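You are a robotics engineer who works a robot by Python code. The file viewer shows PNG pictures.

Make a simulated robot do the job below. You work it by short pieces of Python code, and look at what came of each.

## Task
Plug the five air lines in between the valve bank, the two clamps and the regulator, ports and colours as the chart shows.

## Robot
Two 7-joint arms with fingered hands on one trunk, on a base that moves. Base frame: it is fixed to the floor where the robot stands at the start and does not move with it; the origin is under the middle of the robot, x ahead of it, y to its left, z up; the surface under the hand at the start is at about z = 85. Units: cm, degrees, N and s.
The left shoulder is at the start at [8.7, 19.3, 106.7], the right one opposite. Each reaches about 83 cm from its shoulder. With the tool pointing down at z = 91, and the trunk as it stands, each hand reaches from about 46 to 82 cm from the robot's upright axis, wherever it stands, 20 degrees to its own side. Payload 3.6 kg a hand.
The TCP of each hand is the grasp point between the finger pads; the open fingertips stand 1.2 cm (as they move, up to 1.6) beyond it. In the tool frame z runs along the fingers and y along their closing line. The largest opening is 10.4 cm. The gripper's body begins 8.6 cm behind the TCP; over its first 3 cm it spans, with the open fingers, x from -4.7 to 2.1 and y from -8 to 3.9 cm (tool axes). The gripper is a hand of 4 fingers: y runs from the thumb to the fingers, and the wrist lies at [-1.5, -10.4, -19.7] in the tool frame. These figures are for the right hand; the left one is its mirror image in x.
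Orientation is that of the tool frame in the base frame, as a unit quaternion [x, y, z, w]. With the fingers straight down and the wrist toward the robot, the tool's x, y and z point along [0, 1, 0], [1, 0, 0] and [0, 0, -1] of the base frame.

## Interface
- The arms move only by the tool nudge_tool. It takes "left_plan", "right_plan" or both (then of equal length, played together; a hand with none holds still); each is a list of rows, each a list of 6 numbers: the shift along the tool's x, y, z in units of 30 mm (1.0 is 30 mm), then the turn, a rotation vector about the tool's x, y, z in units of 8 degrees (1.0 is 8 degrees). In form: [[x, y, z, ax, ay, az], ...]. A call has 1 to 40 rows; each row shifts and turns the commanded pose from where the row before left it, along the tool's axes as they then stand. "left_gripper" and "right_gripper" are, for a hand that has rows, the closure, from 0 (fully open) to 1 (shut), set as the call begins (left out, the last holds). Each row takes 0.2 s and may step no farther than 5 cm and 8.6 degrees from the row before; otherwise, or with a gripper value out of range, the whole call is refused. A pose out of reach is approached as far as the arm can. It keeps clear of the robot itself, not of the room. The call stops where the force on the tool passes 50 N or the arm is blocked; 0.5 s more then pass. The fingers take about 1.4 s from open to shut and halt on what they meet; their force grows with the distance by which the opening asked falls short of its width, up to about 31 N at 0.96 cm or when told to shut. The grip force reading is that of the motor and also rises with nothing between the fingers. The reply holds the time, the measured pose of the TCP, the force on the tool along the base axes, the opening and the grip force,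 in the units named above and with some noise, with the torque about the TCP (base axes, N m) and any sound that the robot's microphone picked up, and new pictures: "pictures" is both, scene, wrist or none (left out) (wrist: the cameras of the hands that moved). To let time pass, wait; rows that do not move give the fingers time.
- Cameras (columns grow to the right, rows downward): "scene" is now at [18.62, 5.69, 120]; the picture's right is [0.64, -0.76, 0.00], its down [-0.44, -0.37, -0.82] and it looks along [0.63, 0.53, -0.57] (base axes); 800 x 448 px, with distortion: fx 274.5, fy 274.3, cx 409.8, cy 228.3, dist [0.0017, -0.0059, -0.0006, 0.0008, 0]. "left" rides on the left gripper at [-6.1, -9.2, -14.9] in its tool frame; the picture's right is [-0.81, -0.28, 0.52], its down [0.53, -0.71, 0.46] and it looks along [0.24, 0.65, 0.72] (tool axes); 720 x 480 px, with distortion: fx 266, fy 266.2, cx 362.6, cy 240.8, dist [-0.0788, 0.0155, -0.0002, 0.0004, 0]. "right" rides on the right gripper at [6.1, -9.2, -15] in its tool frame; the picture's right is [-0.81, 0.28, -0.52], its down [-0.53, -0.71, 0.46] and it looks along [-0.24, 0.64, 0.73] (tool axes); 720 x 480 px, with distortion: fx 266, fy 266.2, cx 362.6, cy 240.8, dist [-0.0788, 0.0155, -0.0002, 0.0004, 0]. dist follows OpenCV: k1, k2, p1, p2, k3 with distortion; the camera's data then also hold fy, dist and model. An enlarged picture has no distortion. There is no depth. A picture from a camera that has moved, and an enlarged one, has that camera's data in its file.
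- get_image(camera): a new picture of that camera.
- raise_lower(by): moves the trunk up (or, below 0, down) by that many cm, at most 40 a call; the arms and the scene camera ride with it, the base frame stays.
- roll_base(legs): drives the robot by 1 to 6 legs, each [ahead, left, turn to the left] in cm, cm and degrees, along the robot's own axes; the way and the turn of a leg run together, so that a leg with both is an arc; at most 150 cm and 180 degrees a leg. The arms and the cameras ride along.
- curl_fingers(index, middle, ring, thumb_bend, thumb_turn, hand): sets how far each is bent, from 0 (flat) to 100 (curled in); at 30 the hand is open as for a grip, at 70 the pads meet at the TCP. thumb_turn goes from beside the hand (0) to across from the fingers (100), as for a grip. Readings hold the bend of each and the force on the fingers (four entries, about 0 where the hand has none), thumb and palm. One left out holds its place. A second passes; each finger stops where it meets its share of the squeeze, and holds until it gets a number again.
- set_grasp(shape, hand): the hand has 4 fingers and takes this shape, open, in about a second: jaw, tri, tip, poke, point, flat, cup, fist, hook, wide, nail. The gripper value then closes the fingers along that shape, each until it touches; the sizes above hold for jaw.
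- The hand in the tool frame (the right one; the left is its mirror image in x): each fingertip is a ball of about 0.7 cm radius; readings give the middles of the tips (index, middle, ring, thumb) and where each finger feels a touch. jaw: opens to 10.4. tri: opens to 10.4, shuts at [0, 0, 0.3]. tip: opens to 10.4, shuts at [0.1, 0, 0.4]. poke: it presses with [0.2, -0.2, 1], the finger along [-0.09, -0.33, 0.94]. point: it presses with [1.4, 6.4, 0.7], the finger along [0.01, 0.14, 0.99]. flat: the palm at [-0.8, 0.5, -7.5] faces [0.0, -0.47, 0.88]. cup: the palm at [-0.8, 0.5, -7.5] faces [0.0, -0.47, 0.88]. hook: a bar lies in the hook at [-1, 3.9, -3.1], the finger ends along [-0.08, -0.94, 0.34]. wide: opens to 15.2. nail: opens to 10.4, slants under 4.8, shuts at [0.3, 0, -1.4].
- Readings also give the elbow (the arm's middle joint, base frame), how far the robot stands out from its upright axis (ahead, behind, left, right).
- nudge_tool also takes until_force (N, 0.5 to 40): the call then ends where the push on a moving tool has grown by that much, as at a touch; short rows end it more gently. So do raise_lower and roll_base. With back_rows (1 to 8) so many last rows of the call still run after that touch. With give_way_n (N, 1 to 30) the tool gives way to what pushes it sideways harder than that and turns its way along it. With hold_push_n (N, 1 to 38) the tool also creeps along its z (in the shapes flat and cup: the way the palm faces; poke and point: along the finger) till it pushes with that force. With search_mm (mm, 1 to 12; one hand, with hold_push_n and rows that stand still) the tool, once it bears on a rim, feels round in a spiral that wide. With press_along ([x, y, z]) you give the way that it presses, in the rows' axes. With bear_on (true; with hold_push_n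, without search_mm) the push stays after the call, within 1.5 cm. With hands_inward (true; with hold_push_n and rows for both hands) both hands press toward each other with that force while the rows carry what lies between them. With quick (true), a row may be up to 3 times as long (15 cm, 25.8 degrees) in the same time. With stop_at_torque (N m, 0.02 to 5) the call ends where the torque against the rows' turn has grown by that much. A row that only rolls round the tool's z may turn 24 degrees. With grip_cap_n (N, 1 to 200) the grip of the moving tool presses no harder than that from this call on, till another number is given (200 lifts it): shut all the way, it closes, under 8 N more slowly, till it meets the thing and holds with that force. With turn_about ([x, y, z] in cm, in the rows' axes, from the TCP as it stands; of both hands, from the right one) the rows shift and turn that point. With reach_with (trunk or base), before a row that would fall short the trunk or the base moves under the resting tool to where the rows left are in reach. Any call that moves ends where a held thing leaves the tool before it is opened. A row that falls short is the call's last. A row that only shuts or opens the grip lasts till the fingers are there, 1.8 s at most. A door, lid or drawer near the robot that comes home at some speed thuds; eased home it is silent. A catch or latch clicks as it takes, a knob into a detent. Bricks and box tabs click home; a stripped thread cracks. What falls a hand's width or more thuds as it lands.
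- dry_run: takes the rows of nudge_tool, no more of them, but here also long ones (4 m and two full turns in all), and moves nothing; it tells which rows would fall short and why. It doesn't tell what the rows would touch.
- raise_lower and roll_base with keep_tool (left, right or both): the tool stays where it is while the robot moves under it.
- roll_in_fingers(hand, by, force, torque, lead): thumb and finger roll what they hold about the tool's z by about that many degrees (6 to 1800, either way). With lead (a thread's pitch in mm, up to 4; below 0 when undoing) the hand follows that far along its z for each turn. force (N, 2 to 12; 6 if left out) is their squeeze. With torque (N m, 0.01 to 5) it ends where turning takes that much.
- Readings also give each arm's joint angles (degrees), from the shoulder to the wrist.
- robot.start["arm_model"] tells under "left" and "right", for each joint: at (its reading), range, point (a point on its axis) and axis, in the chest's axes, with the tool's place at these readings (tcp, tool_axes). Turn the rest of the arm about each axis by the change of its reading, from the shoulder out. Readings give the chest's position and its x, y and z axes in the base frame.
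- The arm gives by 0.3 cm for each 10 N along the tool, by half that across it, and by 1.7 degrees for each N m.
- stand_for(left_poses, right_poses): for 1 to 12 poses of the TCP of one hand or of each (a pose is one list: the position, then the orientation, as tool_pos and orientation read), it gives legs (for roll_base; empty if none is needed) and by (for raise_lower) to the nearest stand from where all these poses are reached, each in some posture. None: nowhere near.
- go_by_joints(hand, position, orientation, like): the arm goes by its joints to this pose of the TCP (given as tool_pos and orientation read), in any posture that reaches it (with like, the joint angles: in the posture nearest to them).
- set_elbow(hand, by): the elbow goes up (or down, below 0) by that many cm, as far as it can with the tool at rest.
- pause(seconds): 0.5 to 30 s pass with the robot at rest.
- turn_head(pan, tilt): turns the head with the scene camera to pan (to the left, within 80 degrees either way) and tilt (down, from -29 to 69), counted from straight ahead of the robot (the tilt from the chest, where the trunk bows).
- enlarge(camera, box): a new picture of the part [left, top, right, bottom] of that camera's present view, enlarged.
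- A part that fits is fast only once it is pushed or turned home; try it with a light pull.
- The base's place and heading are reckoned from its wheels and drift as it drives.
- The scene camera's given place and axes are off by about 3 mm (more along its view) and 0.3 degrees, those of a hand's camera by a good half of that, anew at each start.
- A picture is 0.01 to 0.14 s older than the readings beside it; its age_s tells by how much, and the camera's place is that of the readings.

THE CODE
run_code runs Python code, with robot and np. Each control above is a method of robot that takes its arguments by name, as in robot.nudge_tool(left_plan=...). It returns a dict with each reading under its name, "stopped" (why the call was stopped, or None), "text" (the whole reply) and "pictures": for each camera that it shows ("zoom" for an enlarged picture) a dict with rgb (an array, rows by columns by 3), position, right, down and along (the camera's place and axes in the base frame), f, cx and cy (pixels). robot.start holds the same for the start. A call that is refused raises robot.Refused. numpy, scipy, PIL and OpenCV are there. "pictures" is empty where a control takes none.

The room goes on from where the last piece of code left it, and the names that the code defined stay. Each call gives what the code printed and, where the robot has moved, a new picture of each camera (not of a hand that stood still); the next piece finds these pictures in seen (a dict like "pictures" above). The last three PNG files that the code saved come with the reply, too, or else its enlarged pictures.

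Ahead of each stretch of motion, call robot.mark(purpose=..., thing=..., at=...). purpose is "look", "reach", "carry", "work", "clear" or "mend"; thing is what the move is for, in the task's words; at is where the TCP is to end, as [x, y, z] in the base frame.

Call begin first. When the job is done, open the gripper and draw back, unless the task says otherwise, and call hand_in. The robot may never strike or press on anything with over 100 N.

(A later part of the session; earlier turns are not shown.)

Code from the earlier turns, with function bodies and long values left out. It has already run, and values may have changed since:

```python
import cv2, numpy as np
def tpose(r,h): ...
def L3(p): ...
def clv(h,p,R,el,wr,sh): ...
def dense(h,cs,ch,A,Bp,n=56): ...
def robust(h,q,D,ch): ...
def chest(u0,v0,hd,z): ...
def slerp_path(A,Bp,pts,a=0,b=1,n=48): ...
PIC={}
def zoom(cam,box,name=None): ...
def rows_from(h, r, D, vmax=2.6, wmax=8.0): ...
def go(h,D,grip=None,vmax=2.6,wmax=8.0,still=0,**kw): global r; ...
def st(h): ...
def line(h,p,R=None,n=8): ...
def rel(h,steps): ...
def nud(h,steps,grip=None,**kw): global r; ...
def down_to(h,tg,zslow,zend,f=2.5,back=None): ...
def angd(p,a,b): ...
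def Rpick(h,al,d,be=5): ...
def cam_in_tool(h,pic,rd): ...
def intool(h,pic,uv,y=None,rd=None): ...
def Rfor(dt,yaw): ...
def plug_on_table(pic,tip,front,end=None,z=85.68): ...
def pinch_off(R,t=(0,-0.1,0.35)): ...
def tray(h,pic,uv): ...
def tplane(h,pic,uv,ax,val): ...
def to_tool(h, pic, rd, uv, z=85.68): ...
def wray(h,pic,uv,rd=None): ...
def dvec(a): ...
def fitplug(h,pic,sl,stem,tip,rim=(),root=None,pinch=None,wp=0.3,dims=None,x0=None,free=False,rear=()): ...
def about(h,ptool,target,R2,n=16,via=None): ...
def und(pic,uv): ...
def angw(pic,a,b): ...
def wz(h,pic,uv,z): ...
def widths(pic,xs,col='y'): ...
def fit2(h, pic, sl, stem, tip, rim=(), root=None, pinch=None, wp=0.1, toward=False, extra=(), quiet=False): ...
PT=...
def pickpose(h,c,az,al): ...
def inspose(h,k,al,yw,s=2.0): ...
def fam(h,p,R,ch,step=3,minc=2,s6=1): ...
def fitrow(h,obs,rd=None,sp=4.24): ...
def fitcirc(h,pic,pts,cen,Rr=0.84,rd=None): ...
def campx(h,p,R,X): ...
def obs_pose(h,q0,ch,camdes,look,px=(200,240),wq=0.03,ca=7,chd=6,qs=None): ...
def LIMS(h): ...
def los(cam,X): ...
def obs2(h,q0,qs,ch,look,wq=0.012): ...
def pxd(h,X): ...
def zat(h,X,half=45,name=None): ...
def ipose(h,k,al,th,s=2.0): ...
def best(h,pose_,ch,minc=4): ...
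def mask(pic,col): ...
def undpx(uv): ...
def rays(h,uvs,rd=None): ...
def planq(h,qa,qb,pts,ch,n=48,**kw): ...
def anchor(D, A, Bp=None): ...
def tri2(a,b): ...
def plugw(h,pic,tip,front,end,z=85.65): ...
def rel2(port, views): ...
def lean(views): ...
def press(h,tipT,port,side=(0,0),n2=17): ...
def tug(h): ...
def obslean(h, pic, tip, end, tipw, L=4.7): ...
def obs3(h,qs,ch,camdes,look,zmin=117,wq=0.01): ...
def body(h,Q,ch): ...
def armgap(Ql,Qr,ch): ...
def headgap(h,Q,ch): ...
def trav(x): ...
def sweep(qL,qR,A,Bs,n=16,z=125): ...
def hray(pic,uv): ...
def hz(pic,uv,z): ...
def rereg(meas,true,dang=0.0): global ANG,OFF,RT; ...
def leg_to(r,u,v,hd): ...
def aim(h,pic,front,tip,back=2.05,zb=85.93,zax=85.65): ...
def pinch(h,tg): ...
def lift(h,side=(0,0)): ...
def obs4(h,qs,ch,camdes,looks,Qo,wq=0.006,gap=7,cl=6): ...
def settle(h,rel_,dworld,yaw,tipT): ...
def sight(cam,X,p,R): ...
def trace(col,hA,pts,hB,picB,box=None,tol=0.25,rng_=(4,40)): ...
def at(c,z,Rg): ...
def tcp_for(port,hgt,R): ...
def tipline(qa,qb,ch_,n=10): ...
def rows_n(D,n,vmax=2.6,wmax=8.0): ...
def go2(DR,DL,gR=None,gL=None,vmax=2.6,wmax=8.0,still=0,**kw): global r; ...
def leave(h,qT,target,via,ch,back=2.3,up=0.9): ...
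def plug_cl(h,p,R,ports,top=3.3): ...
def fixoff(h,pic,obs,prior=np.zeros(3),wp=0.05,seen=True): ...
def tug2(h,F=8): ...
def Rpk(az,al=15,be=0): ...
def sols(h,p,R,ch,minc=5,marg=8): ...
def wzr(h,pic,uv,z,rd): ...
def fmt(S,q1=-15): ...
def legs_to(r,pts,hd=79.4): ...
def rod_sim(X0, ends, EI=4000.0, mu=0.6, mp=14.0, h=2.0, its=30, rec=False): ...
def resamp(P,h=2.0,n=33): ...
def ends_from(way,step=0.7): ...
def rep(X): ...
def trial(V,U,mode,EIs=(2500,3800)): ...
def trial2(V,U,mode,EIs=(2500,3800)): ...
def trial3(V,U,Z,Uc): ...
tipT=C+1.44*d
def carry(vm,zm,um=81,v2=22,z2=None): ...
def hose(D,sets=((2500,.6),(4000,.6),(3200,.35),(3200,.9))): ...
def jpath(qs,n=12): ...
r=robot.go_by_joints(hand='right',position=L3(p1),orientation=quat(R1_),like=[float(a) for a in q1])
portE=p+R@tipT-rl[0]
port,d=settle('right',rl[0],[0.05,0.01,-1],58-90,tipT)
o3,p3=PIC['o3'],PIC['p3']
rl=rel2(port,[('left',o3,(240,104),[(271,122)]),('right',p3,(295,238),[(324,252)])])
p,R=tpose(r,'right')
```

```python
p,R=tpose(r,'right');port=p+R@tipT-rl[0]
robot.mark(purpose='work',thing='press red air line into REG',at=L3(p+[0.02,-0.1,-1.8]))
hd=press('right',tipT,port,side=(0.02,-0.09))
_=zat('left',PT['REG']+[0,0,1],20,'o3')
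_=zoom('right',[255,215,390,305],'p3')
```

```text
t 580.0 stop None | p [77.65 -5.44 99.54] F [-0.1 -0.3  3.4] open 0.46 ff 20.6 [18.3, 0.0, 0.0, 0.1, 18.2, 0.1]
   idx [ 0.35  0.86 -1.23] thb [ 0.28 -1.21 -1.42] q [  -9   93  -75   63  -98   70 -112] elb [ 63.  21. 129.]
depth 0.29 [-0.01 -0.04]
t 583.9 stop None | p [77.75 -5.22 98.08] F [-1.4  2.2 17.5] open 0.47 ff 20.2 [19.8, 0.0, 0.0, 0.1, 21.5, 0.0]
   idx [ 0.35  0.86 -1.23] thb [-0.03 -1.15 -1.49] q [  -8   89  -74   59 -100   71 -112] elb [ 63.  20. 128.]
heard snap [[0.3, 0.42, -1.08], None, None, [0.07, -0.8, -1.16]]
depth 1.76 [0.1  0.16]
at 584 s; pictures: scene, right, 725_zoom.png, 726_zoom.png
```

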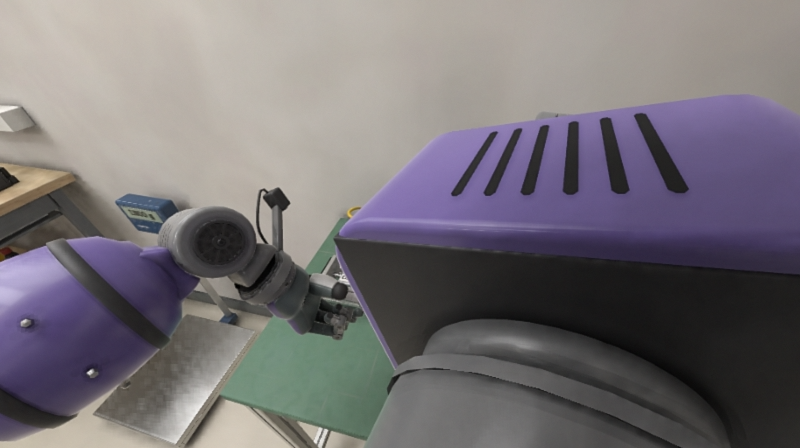

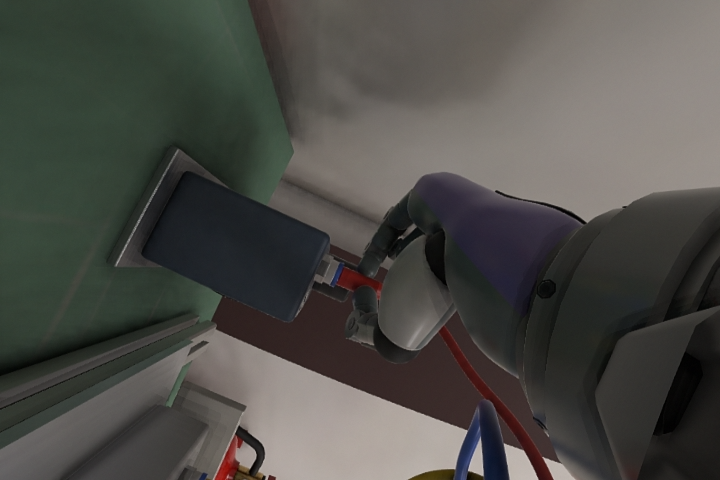

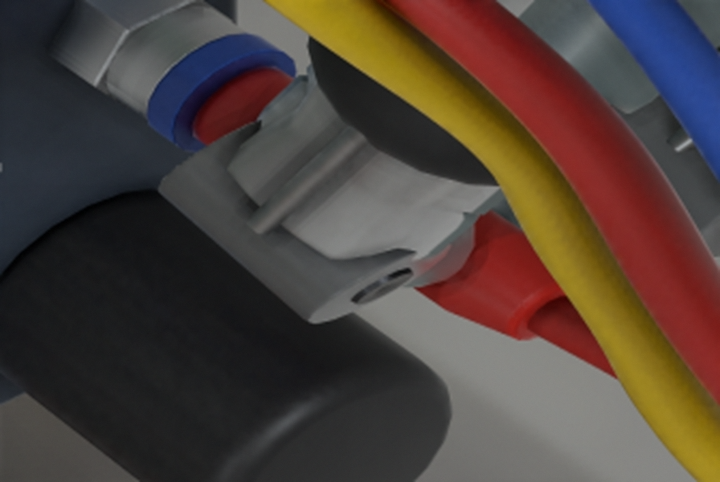

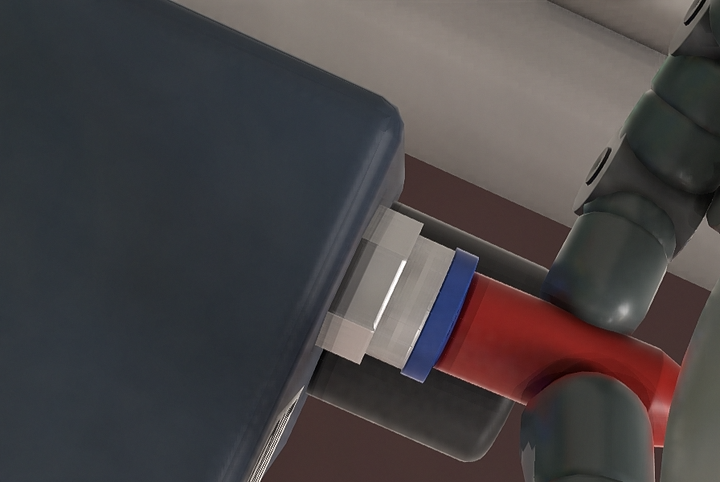

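```python
p,R=tpose(r,'right')
robot.mark(purpose='work',thing='light pull on red air line at REG',at=L3(p+[0,0,1.0]))
s_=tug2('right',7)
_=zoom('right',[255,215,390,305],'p3')
_=zat('left',np.array([84,14,85.6]),45,'oR')
```

```text
t 584.8 stop None | p [77.61 -5.11 98.26] F [-1.   0.9  3.7] open 0.5 ff 20.0 [18.3, 0.0, 0.1, 0.1, 21.6, 0.1]
   idx [ 0.35  0.86 -1.23] thb [ 0.26 -1.3  -1.46] q [  -8   90  -74   60  -99   71 -112] elb [ 63.  21. 128.]
t 587.5 stop stopped in row 11 (right hand): the force on the tool changed by as much as was asked; the commanded pose now lies on the row's line, as far along as the tool got | p [77.62 -5.37 98.88] F [-0.6  2.1 -4.6] open 0.49 ff 19.7 [18.0, 0.0, 0.0, 0.1, 20.4, 0.1]
   idx [ 0.35  0.86 -1.23] thb [ 0.76 -1.28 -1.51] q [  -9   92  -75   62  -99   70 -112] elb [ 63.  20. 128.]
heard None
at 587 s; pictures: scene, right, 730_zoom.png, 731_zoom.png
```

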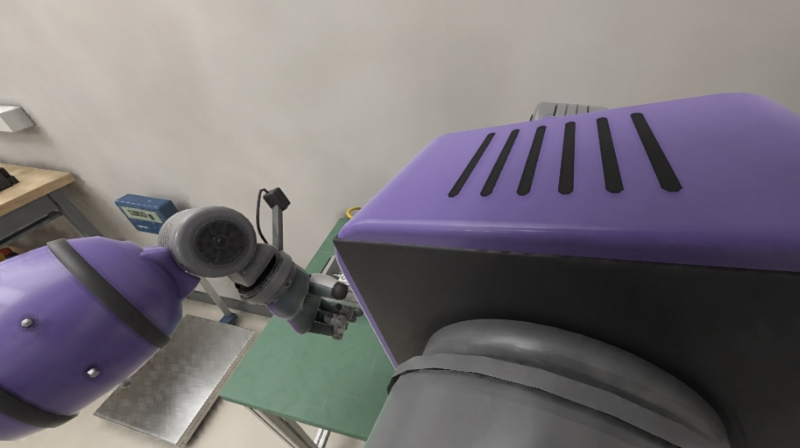

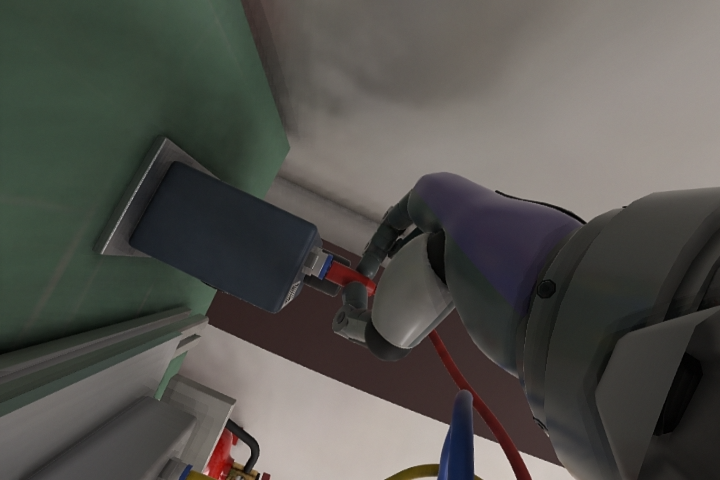

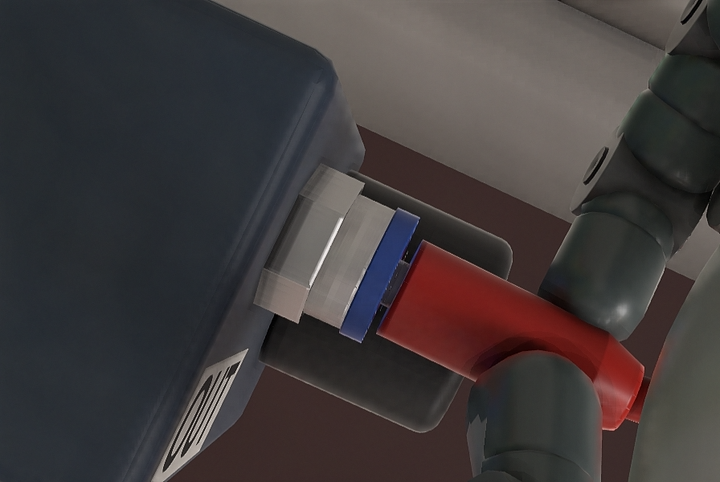

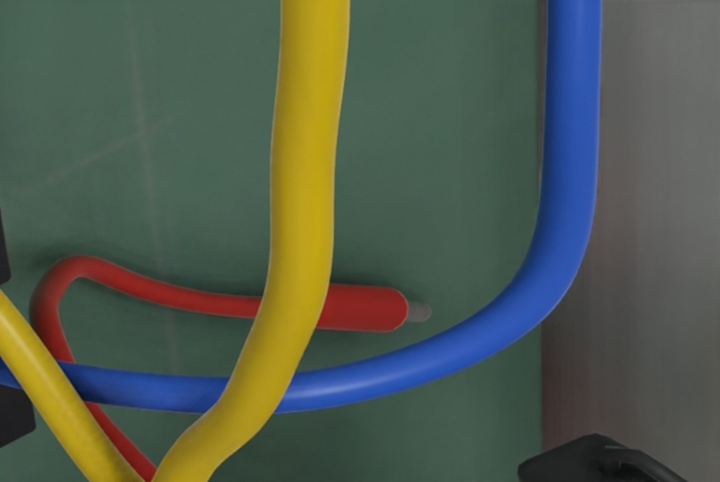

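```python
import os,glob
print(os.getcwd(),len(glob.glob('*.png')),sorted(glob.glob('*.png'),key=os.path.getmtime)[-30:])
print(list(PIC.keys()))
print(r['text'])
_=zoom('right',[305,245,350,285],'p4')
_=zat('left',PT['REG']+[0,0,1],14,'o4')
```

```text
/workdir/runs/start0 11 ['hand_right.png', 'hand_left.png', 'sheet.png', 'rr.png', 'j1.png', 'j2.png', 'lp.png', 'j3.png', 'e3.png', 'b.png', 'a.png']
['top1', 'a1', 'a2', 'a3', 'a4', 'a5', 'a6', 'a7', 'a8', 'a9', 'a10', 'a11', 'b1', 'b2', 'b3', 'b4', 'b5', 'b6', 'b7', 'b8', 'b9', 'b10', 'b11', 'c1', 'c2', 'c3', 'c4', 'c5', 'd1', 'd2', 'd3', 'd4', 'e1', 'e2', 'e3', 'e4', 'e5', 'e6', 'f1', 'g1', 'g2', 'g3', 'g4', 'g5', 'g6', 'g7', 'g8', 'g9', 'h1', 'h2', 'h3', 'h4', 'h5', 'h6', 'h7', 'h8', 'i1', 'i2', 'i3', 'i4', 'j1', 'j2', 'j3', 'k1', 'k2', 'k3', 'k4', 'k5', 'k6', 'k7', 'k8', 'm1', 'm2', 'm3', 'm4', 'm5', 'm6', 'm7', 'm8', 'm9', 'n1', 'n2', 'n3', 'n4', 'n5', 'n6', 'n7', 'n8', 'n9', 'n10', 'n11', 'o1', 'o2', 'o3', 'o4', 'p1', 'p2', 'p3', 'p4', 'p5', 'p6', 'p7', 'p8', 'p9', 'p10', 'p11', 'o5', 'q1', 'o6', 'q2', 'q3', 'q4', 'q5', 'q6', 'q7', 'q8', 'q9', 'q10', 'o7', 'z', 's1', 's2', 's3', 't1', 't2', 't3', 't4', 'u1', 't5', 't6', 't7', 't8', 't9', 't10', 'u2', 'u3', 'u4', 'v1', 'v2', 'v3', 'v4', 'v5', 'v6', 'r50', 'bank', 'hold', 'lo', 'red', 'pk', 'a', 'b', 'y2', 'far', 'far2', 'wall', 'reg', 'lv', 'rv', 'floor', 'leg', 'rr', 'oR']
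clock: 587.5
left_tool_pos: [35.68, 50.98, 108.56]
left_orientation: [-0.114, 0.829, -0.525, 0.157]
left_contact_force: [0.1, 0.1, -0.2]
left_torque: [-0.04, 0.02, 0.03]
left_opening: 2.08
left_finger_force: 0.1
left_shape: nail
left_bend: [72.0, 93.0, 95.0, 50.0, 100.0]
left_finger forces: [0.0, 0.0, 0.1, 0.0, 0.1, 0.0]
left_fingertips: [[-0.32, 1.72, -1.41], [0.73, -0.36, -4.72], [2.47, -0.75, -5.65], [-0.21, -1.81, -1.54]]
left_joint angles: [89.3, -8.0, -90.5, 88.0, -75.8, 70.7, -67.9]
left_elbow: [-1.74, 63.54, 126.14]
right_tool_pos: [79.63, 9.67, 98.88]
right_orientation: [0.644, 0.447, -0.514, 0.348]
right_contact_force: [-1.0, 1.9, -4.6]
right_torque: [-0.07, 0.05, 0.02]
right_opening: 0.49
right_finger_force: 19.7
right_shape: nail
right_bend: [75.0, 100.0, 100.0, 50.0, 100.0]
right_finger forces: [18.0, 0.0, 0.0, 0.1, 20.4, 0.1]
right_fingertips: [[0.35, 0.86, -1.23], [-0.85, -0.19, -5.95], [-2.41, -0.31, -6.54], [0.76, -1.28, -1.51]]
right_touch: [[0.37, 0.43, -1.02], -, -, [0.82, -0.79, -1.04]]
right_joint angles: [-8.8, 91.7, -74.7, 62.2, -98.9, 70.3, -111.8]
right_elbow: [59.98, 31.71, 128.49]
right joints allow a turn about the tool's z of: [40.0, -40.0]
trunk travel left (down, up): [-53.0, 0.6]
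robot x, y, heading: [9.46, 32.42, 88.9]
stands out: [40.4, 26.0, 26.0, 77.5]
chest position: [9.47, 30.88, 131.0]
chest axes: [[0.0198, 0.989, -0.1469], [-0.9998, 0.0201, 0.0002], [0.0032, 0.1468, 0.9892]]
head pan, tilt: [-65.0, 40.0]
stops so far: 3, the hardest at 53 N
stopped in row 11 (right hand): the force on the tool changed by as much as was asked; the commanded pose now lies on the row's line, as far along as the tool got
at 587 s; pictures: 733_zoom.png, 734_zoom.png
```

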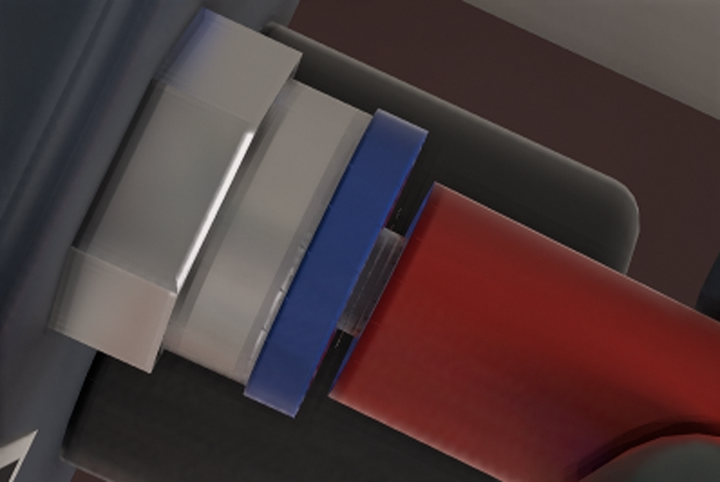

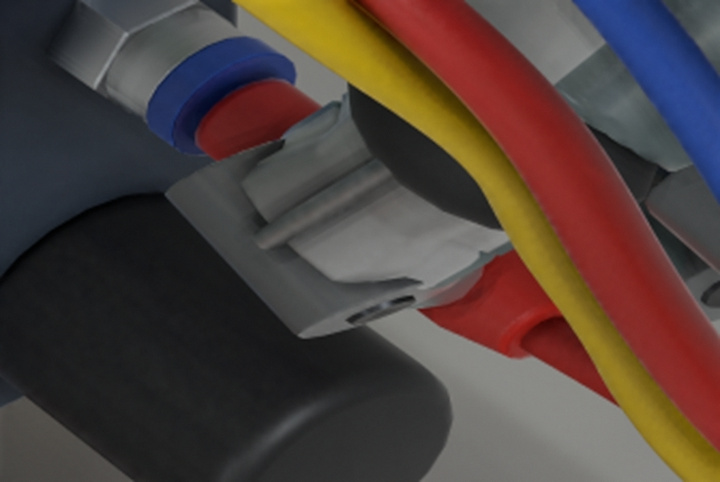

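```python
from PIL import Image,ImageDraw
ks=['p1','p2','p5','p6','p7','p8','p9','p10','p11','q1','q2','q3','q4','q5','q6','q7','q8','q9','q10','z','a','b','lv','rv']
sh=Image.new('RGB',(6*300,4*200))
for i,k in enumerate(ks):
    im=Image.fromarray(np.array(PIC[k]['rgb']).astype('uint8')).resize((300,200));ImageDraw.Draw(im).text((5,5),k,fill=(255,255,0));sh.paste(im,((i%6)*300,(i//6)*200))
sh.save('sheet.png')
```

```text
at 587 s; pictures: sheet.png
```

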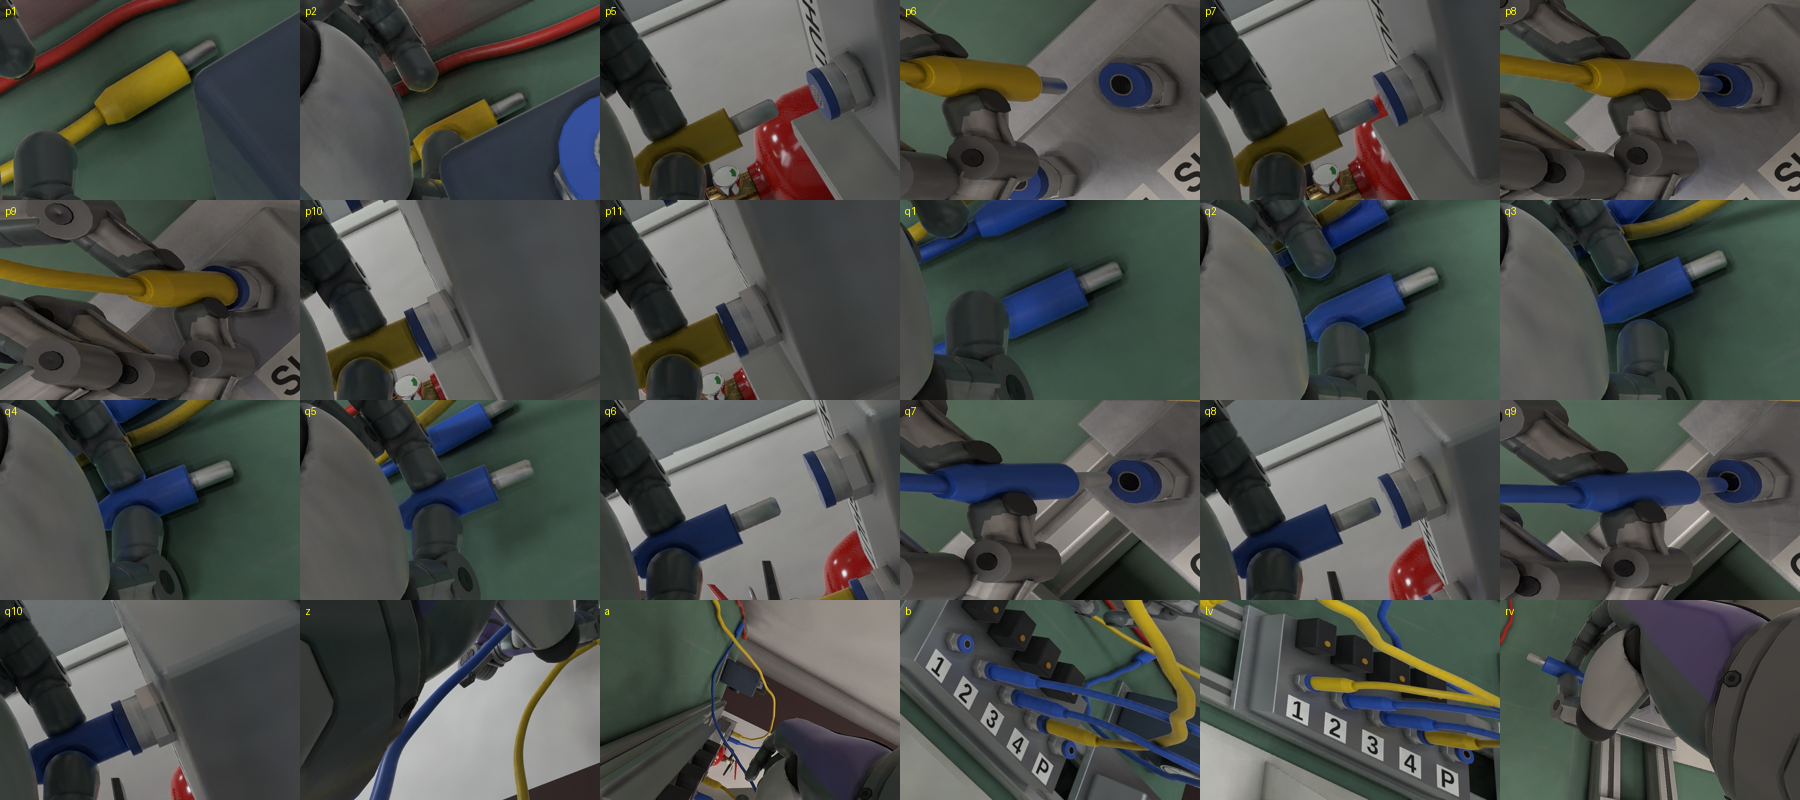

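```python
p,R=tpose(r,'right')
robot.mark(purpose='work',thing='light pull on red air line at REG',at=L3(p+[0,0,0.8]))
nud('right',[[0,0,0.1]]*8,until_force=4.5);print(r.get('heard'))
_=zoom('right',[275,225,365,285],'p4')
```

```text
t 588.7 stop stopped in row 3 (right hand): the force on the tool changed by as much as was asked; the commanded pose now lies on the row's line, as far along as the tool got | p [77.76 -5.34 98.9 ] F [-0.1  0.6 -4. ] open 0.46 ff 19.9 [18.9, 0.0, 0.0, 0.0, 20.1, 0.0]
   idx [ 0.35  0.86 -1.23] thb [ 0.54 -1.31 -1.52] q [  -9   92  -75   62  -99   70 -112] elb [ 63.  20. 129.]
None
at 589 s; pictures: scene, 736_zoom.png
```

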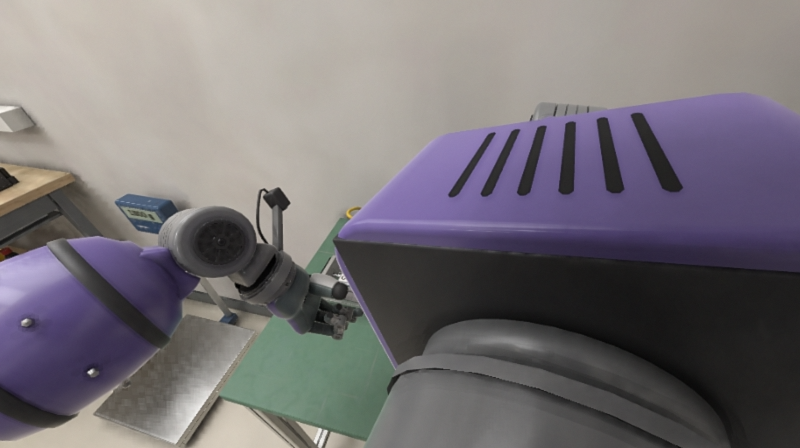

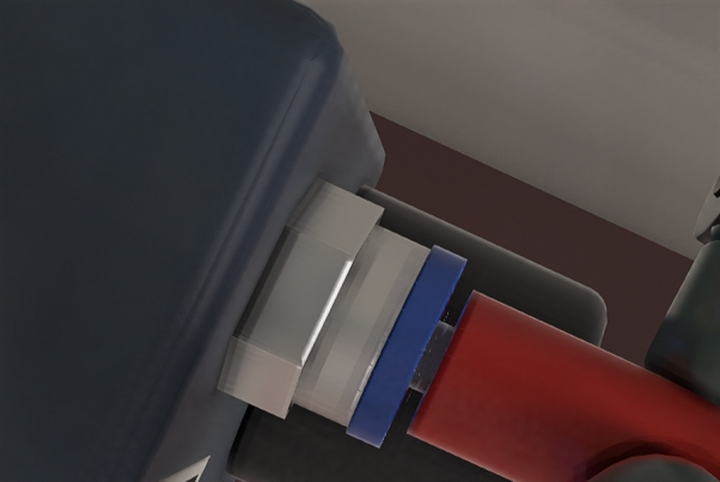

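```python
nud('right',[[0,0,0.1]]*4+[[0,0,0]]*2);print(r.get('heard'))
_=zoom('right',[275,225,365,285],'p4')
```

```text
t 589.9 stop None | p [77.67 -5.36 99.02] F [-1.2  2.3 -9.7] open 0.46 ff 19.8 [18.4, 0.0, 0.1, 0.1, 20.5, 0.1]
   idx [ 0.5   0.79 -1.25] thb [ 0.54 -1.31 -1.52] q [  -9   92  -75   62  -99   70 -112] elb [ 63.  20. 129.]
None
at 590 s; pictures: scene, 739_zoom.png
```

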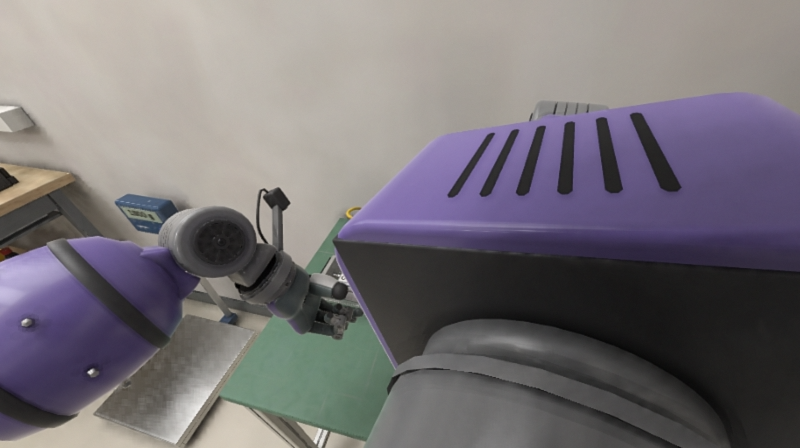

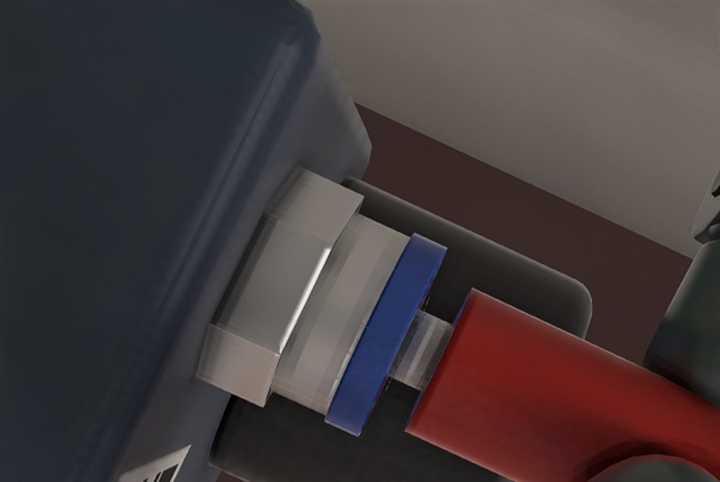

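```python
p,R=tpose(r,'right')
robot.mark(purpose='work',thing='lift freed red plug clear of REG',at=L3(p+[0,0,1.1]))
nud('right',[[-0.02,0.03,0.15],[-0.02,0.03,0.25],[0,0,0.25],[0,0,0.2],[0,0,0.15],[0,0,0],[0,0,0]]);print(r.get('heard'))
_=zoom('right',[255,215,390,305],'p3')
_=zat('left',PT['REG']+[0,0,1],20,'o3')
```

```text
t 591.4 stop None | p [ 77.6   -5.22 100.46] F [0.5 0.2 0.5] open 0.54 ff 8.6 [8.2, 0.0, 0.0, 0.0, 7.4, 0.0]
   idx [ 0.42  0.94 -1.29] thb [ 0.06 -1.3  -1.51] q [  -9   94  -75   65  -98   69 -112] elb [ 63.  21. 130.]
pop
at 591 s; pictures: scene, right, 742_zoom.png, 743_zoom.png
```

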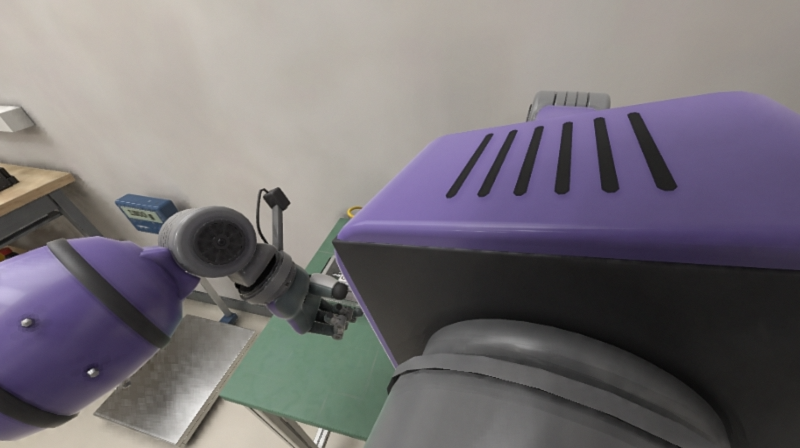

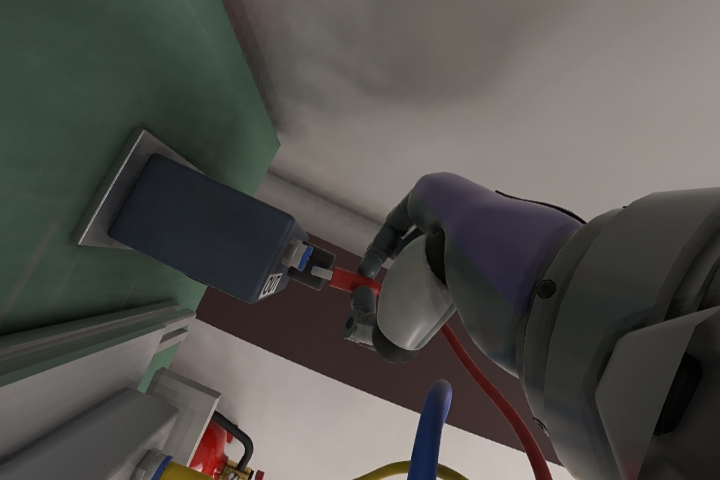

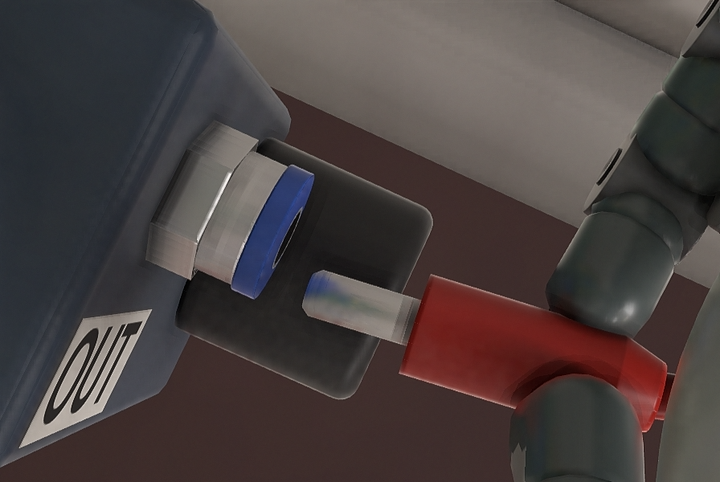

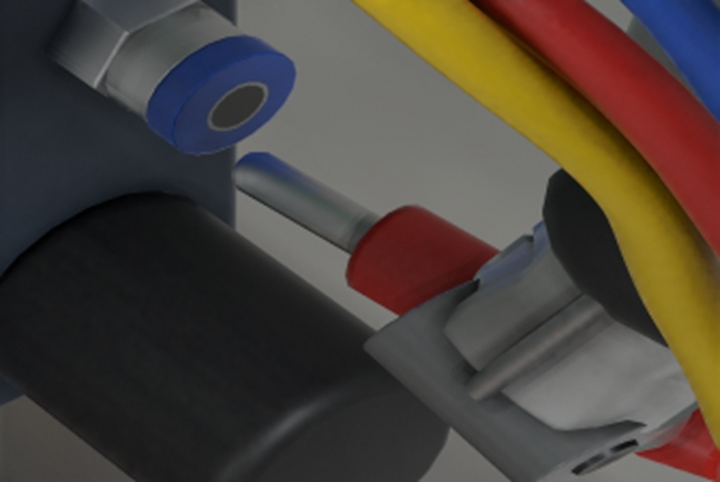

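```python
nud('right',[[0,0,0]]*3,grip=1.0,grip_cap_n=20);print(r.get('right_touch'),r['text'].splitlines()[-1])
p3=zoom('right',[255,215,390,305],'p3')
o3=zat('left',PT['REG']+[0,0,1],20,'o3')
h_=zoom('right',[290,230,410,330],'hold')
```

```text
t 592.5 stop None | p [ 77.59  -5.22 100.43] F [-0.2 -0.4  0.6] open 0.58 ff 13.0 [11.3, 0.0, 0.1, 0.0, 10.9, 0.1]
   idx [ 0.41  0.93 -1.44] thb [ 0.22 -1.27 -1.53] q [  -9   94  -75   65  -98   69 -112] elb [ 63.  21. 130.]
[[0.22, 0.33, -1.05], None, None, [0.22, -0.89, -1.26]] stops so far: 3, the hardest at 53 N
at 592 s; pictures: scene, 746_zoom.png, 747_zoom.png, 748_zoom.png
```

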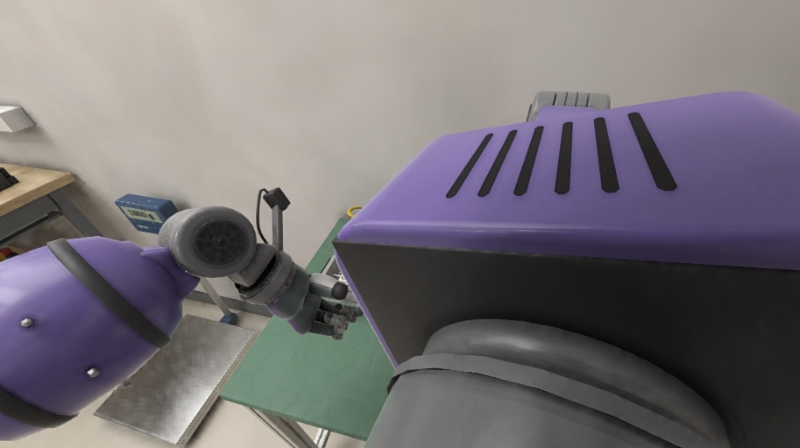

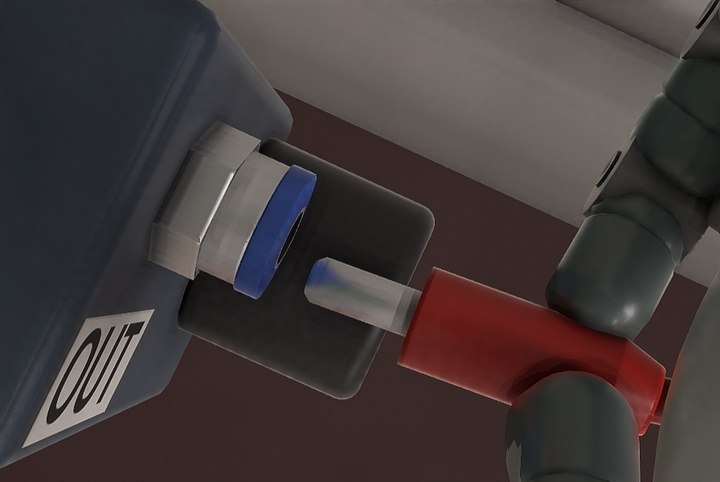

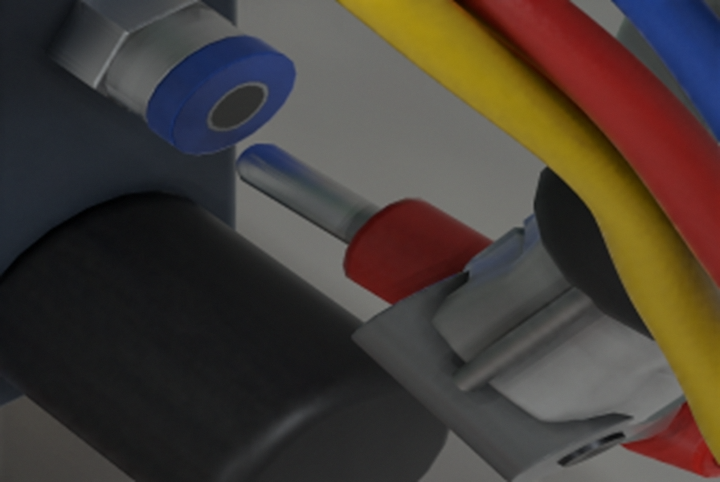

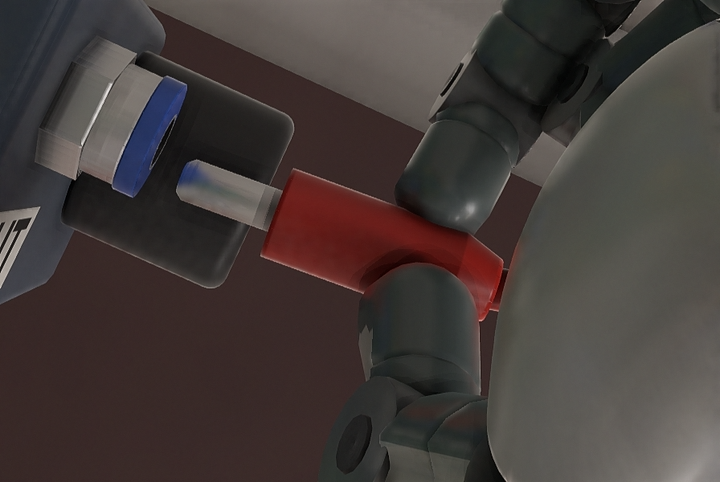

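```python
rl=rel2(port,[('left',o3,(238,106),[(254,162)]),('right',p3,(290,238),[(315,279)])])
dw=lean([('left',o3,(254,162),(366,226)),('right',p3,(315,279),(417,315))])
p,R=tpose(r,'right');print(p+R@tipT-port)
C1,d1=fit2('right',h_,[(298,169),(395,204),(264,257),(355,289)],[(200,160),(278,187),(184,201),(266,230)],(185,179),rim=[(296,170),(262,254)],toward=True)
C2,d2=fit2('right',h_,[(298,169),(395,204),(264,257),(355,289)],[(200,160),(278,187),(184,201),(266,230)],(185,179),rim=[(296,170),(262,254)],toward=False)
print(R.T@dw, R.T@(port+rl[0]-p))
```

```text
rel [-0.35 -0.3   0.48] miss 0.02
  planes meet at 33 deg; side leans [np.float64(6.4), np.float64(5.0)] [[-0.84 -0.53  0.11]
 [-1.    0.02  0.09]]
  dir [-0.09 -0.07 -0.99]
[-0.08  0.2   0.6 ]
front [ 2.37 -0.29 -0.65] d [ 0.97 -0.24 -0.05] alpha -3.1 yaw -14.0 rms 0.010 | world dir [-0.07  0.37 -0.93] tip [77.86 -3.52 96.94]
front [ 2.33 -0.13 -0.39] d [0.89 0.06 0.45] alpha 26.5 yaw 3.2 rms 0.014 | world dir [-0.08 -0.22 -0.97] tip [77.83 -4.66 96.85]
[ 0.94 -0.03  0.33] [3.68 0.05 0.58]
at 592 s; pictures: none, as the robot has not moved
```

```python
p,R=tpose(r,'right');tipT=R.T@(port+rl[0]-p)
robot.mark(purpose='work',thing='line red plug up with REG again',at=L3(p-rl[0]+[0,0,0.3]))
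port,d=settle('right',rl[0],[-0.09,-0.06,-1],58-90,tipT)
p3=zoom('right',[255,215,390,305],'p3')
o3=zat('left',PT['REG']+[0,0,1],20,'o3')
```

```text
t 593.8 stop None | p [ 77.52  -5.17 100.28] F [-0.5 -0.2 -0.6] open 0.57 ff 13.0 [11.4, 0.0, 0.0, 0.0, 11.1, 0.0]
   idx [ 0.45  0.79 -1.41] thb [ 0.22 -1.27 -1.53] q [ -10   98  -77   69  -96   64 -105] elb [ 63.  21. 132.]
port [78.1  -4.68 96.24] tip [-0.09 -0.02  0.38]
at 594 s; pictures: scene, right, 751_zoom.png, 752_zoom.png
```

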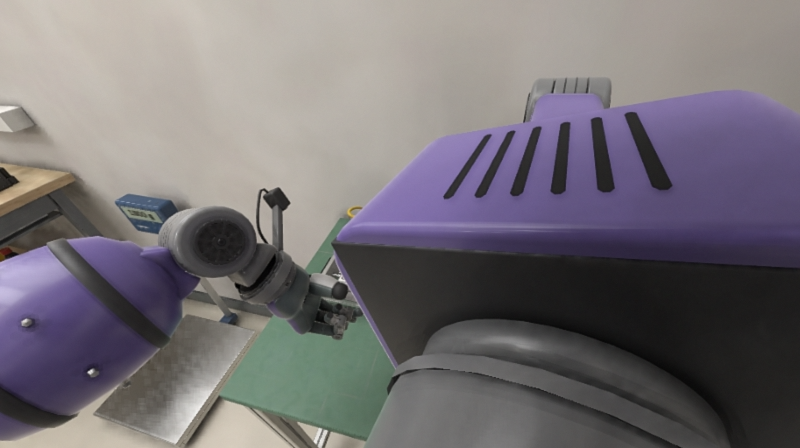

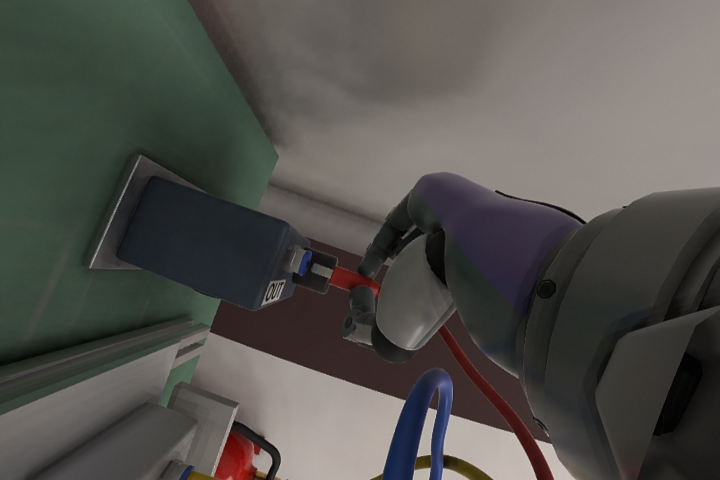

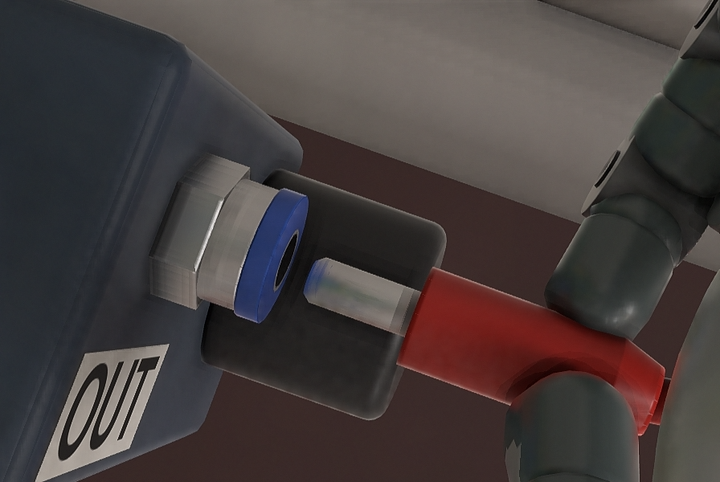

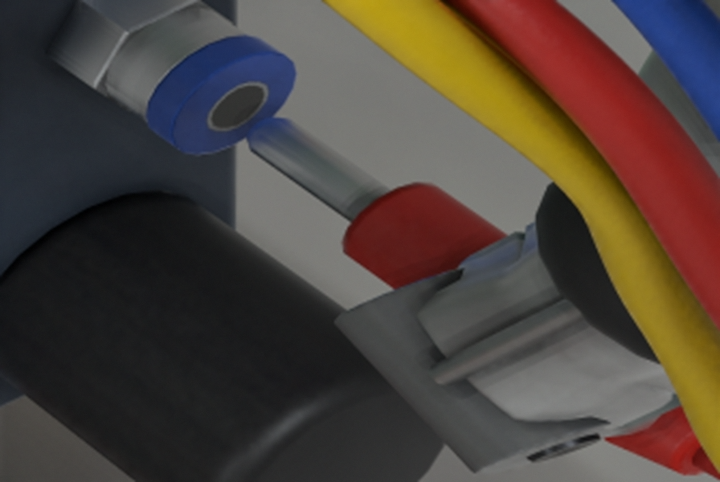

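```python
rl=rel2(port,[('left',o3,(238,106),[(267,135)]),('right',p3,(287,260),[(315,279)])])
dw=lean([('left',o3,(267,135),(370,206)),('right',p3,(315,279),(417,315))])
p,R=tpose(r,'right');print(p+R@tipT-port)
```

```text
rel [-0.11  0.    0.42] miss 0.01
  planes meet at 31 deg; side leans [np.float64(-0.6), np.float64(-0.0)] [[-0.87 -0.5  -0.01]
 [-1.    0.02 -0.  ]]
  dir [ 0.    0.02 -1.  ]
[-0.09 -0.02  0.38]
at 594 s; pictures: none, as the robot has not moved
```

```python
p,R=tpose(r,'right');port=p+R@tipT-rl[0]
robot.mark(purpose='work',thing='press red air line home in REG',at=L3(p+[0.11,0.03,-1.9]))
nud('right',[[0.055,0.015,-0.14]]*2+[[0,0,-0.14]]*4,until_force=5)
p,R=tpose(r,'right');dep=port[2]-(p+R@tipT)[2];print('depth %.2f'%dep,(p+R@tipT-port)[:2])
if dep>0.22:
    nud('right',[[0,0,-0.12]]*18,until_force=24,grip=1.0,grip_cap_n=20);print('heard',r.get('heard'),r.get('right_touch'))
    p,R=tpose(r,'right');print('depth %.2f'%(port[2]-(p+R@tipT)[2]),(p+R@tipT-port)[:2])
p3=zoom('right',[275,225,395,305],'p3')
o3=zat('left',PT['REG']+[0,0,1],20,'o3')
```

```text
t 595.5 stop None | p [77.72 -5.08 99.37] F [-0.7 -0.1  1.8] open 0.58 ff 20.3 [14.0, 0.0, 0.0, 0.1, 14.1, 0.1]
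   idx [ 0.62  0.87 -1.25] thb [ 0.27 -1.27 -1.53] q [ -10   96  -76   67  -97   65 -105] elb [ 63.  21. 131.]
depth 0.49 [0.09 0.08]
t 599.6 stop None | p [77.69 -5.12 97.99] F [-3.7  2.  17.3] open 0.59 ff 20.0 [18.4, 0.1, 0.0, 0.1, 21.3, 0.0]
   idx [ 0.34  0.87 -1.29] thb [ 0.05 -1.2  -1.61] q [  -9   93  -75   64  -98   66 -105] elb [ 63.  20. 129.]
heard snap [[0.17, 0.33, -0.98], None, None, [0.16, -0.84, -1.13]]
depth 1.87 [0.08 0.03]
at 600 s; pictures: scene, right, 756_zoom.png, 757_zoom.png
```

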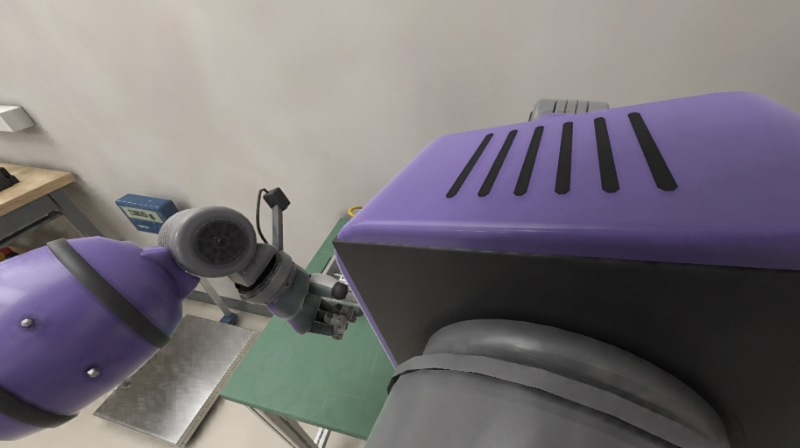

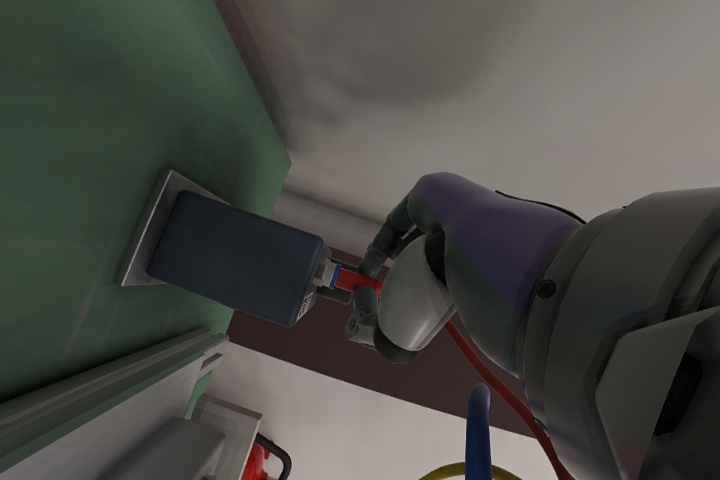

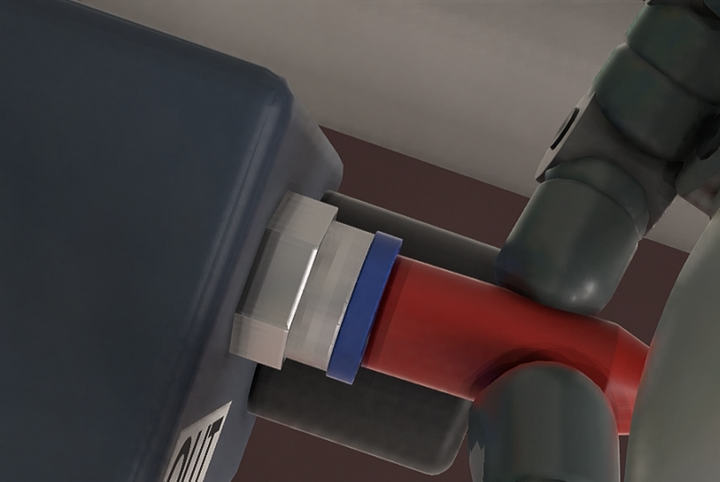

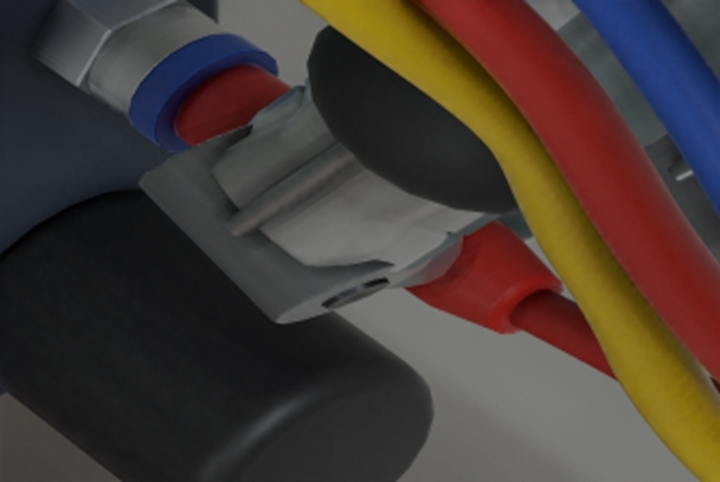

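```python
p,R=tpose(r,'right')
robot.mark(purpose='work',thing='light pull on red air line at REG',at=L3(p+[0,0,1.0]))
s_=tug2('right',7)
_=zoom('right',[275,225,365,285],'p4')
```

```text
t 600.5 stop None | p [77.5  -5.11 98.17] F [-3.   1.9  4.2] open 0.56 ff 20.0 [18.3, 0.1, 0.0, 0.1, 21.0, 0.0]
   idx [ 0.35  1.01 -1.43] thb [ 0.17 -1.24 -1.5 ] q [ -10   93  -76   65  -98   66 -105] elb [ 63.  21. 130.]
t 602.9 stop None | p [77.67 -5.17 98.89] F [ -2.2   0.5 -10.5] open 0.45 ff 19.6 [16.1, 0.0, 0.0, 0.0, 18.9, 0.0]
   idx [ 0.37  0.92 -1.28] thb [ 0.71 -1.27 -1.38] q [ -10   95  -76   67  -97   65 -105] elb [ 63.  21. 131.]
heard None
at 603 s; pictures: scene, right, 761_zoom.png
```

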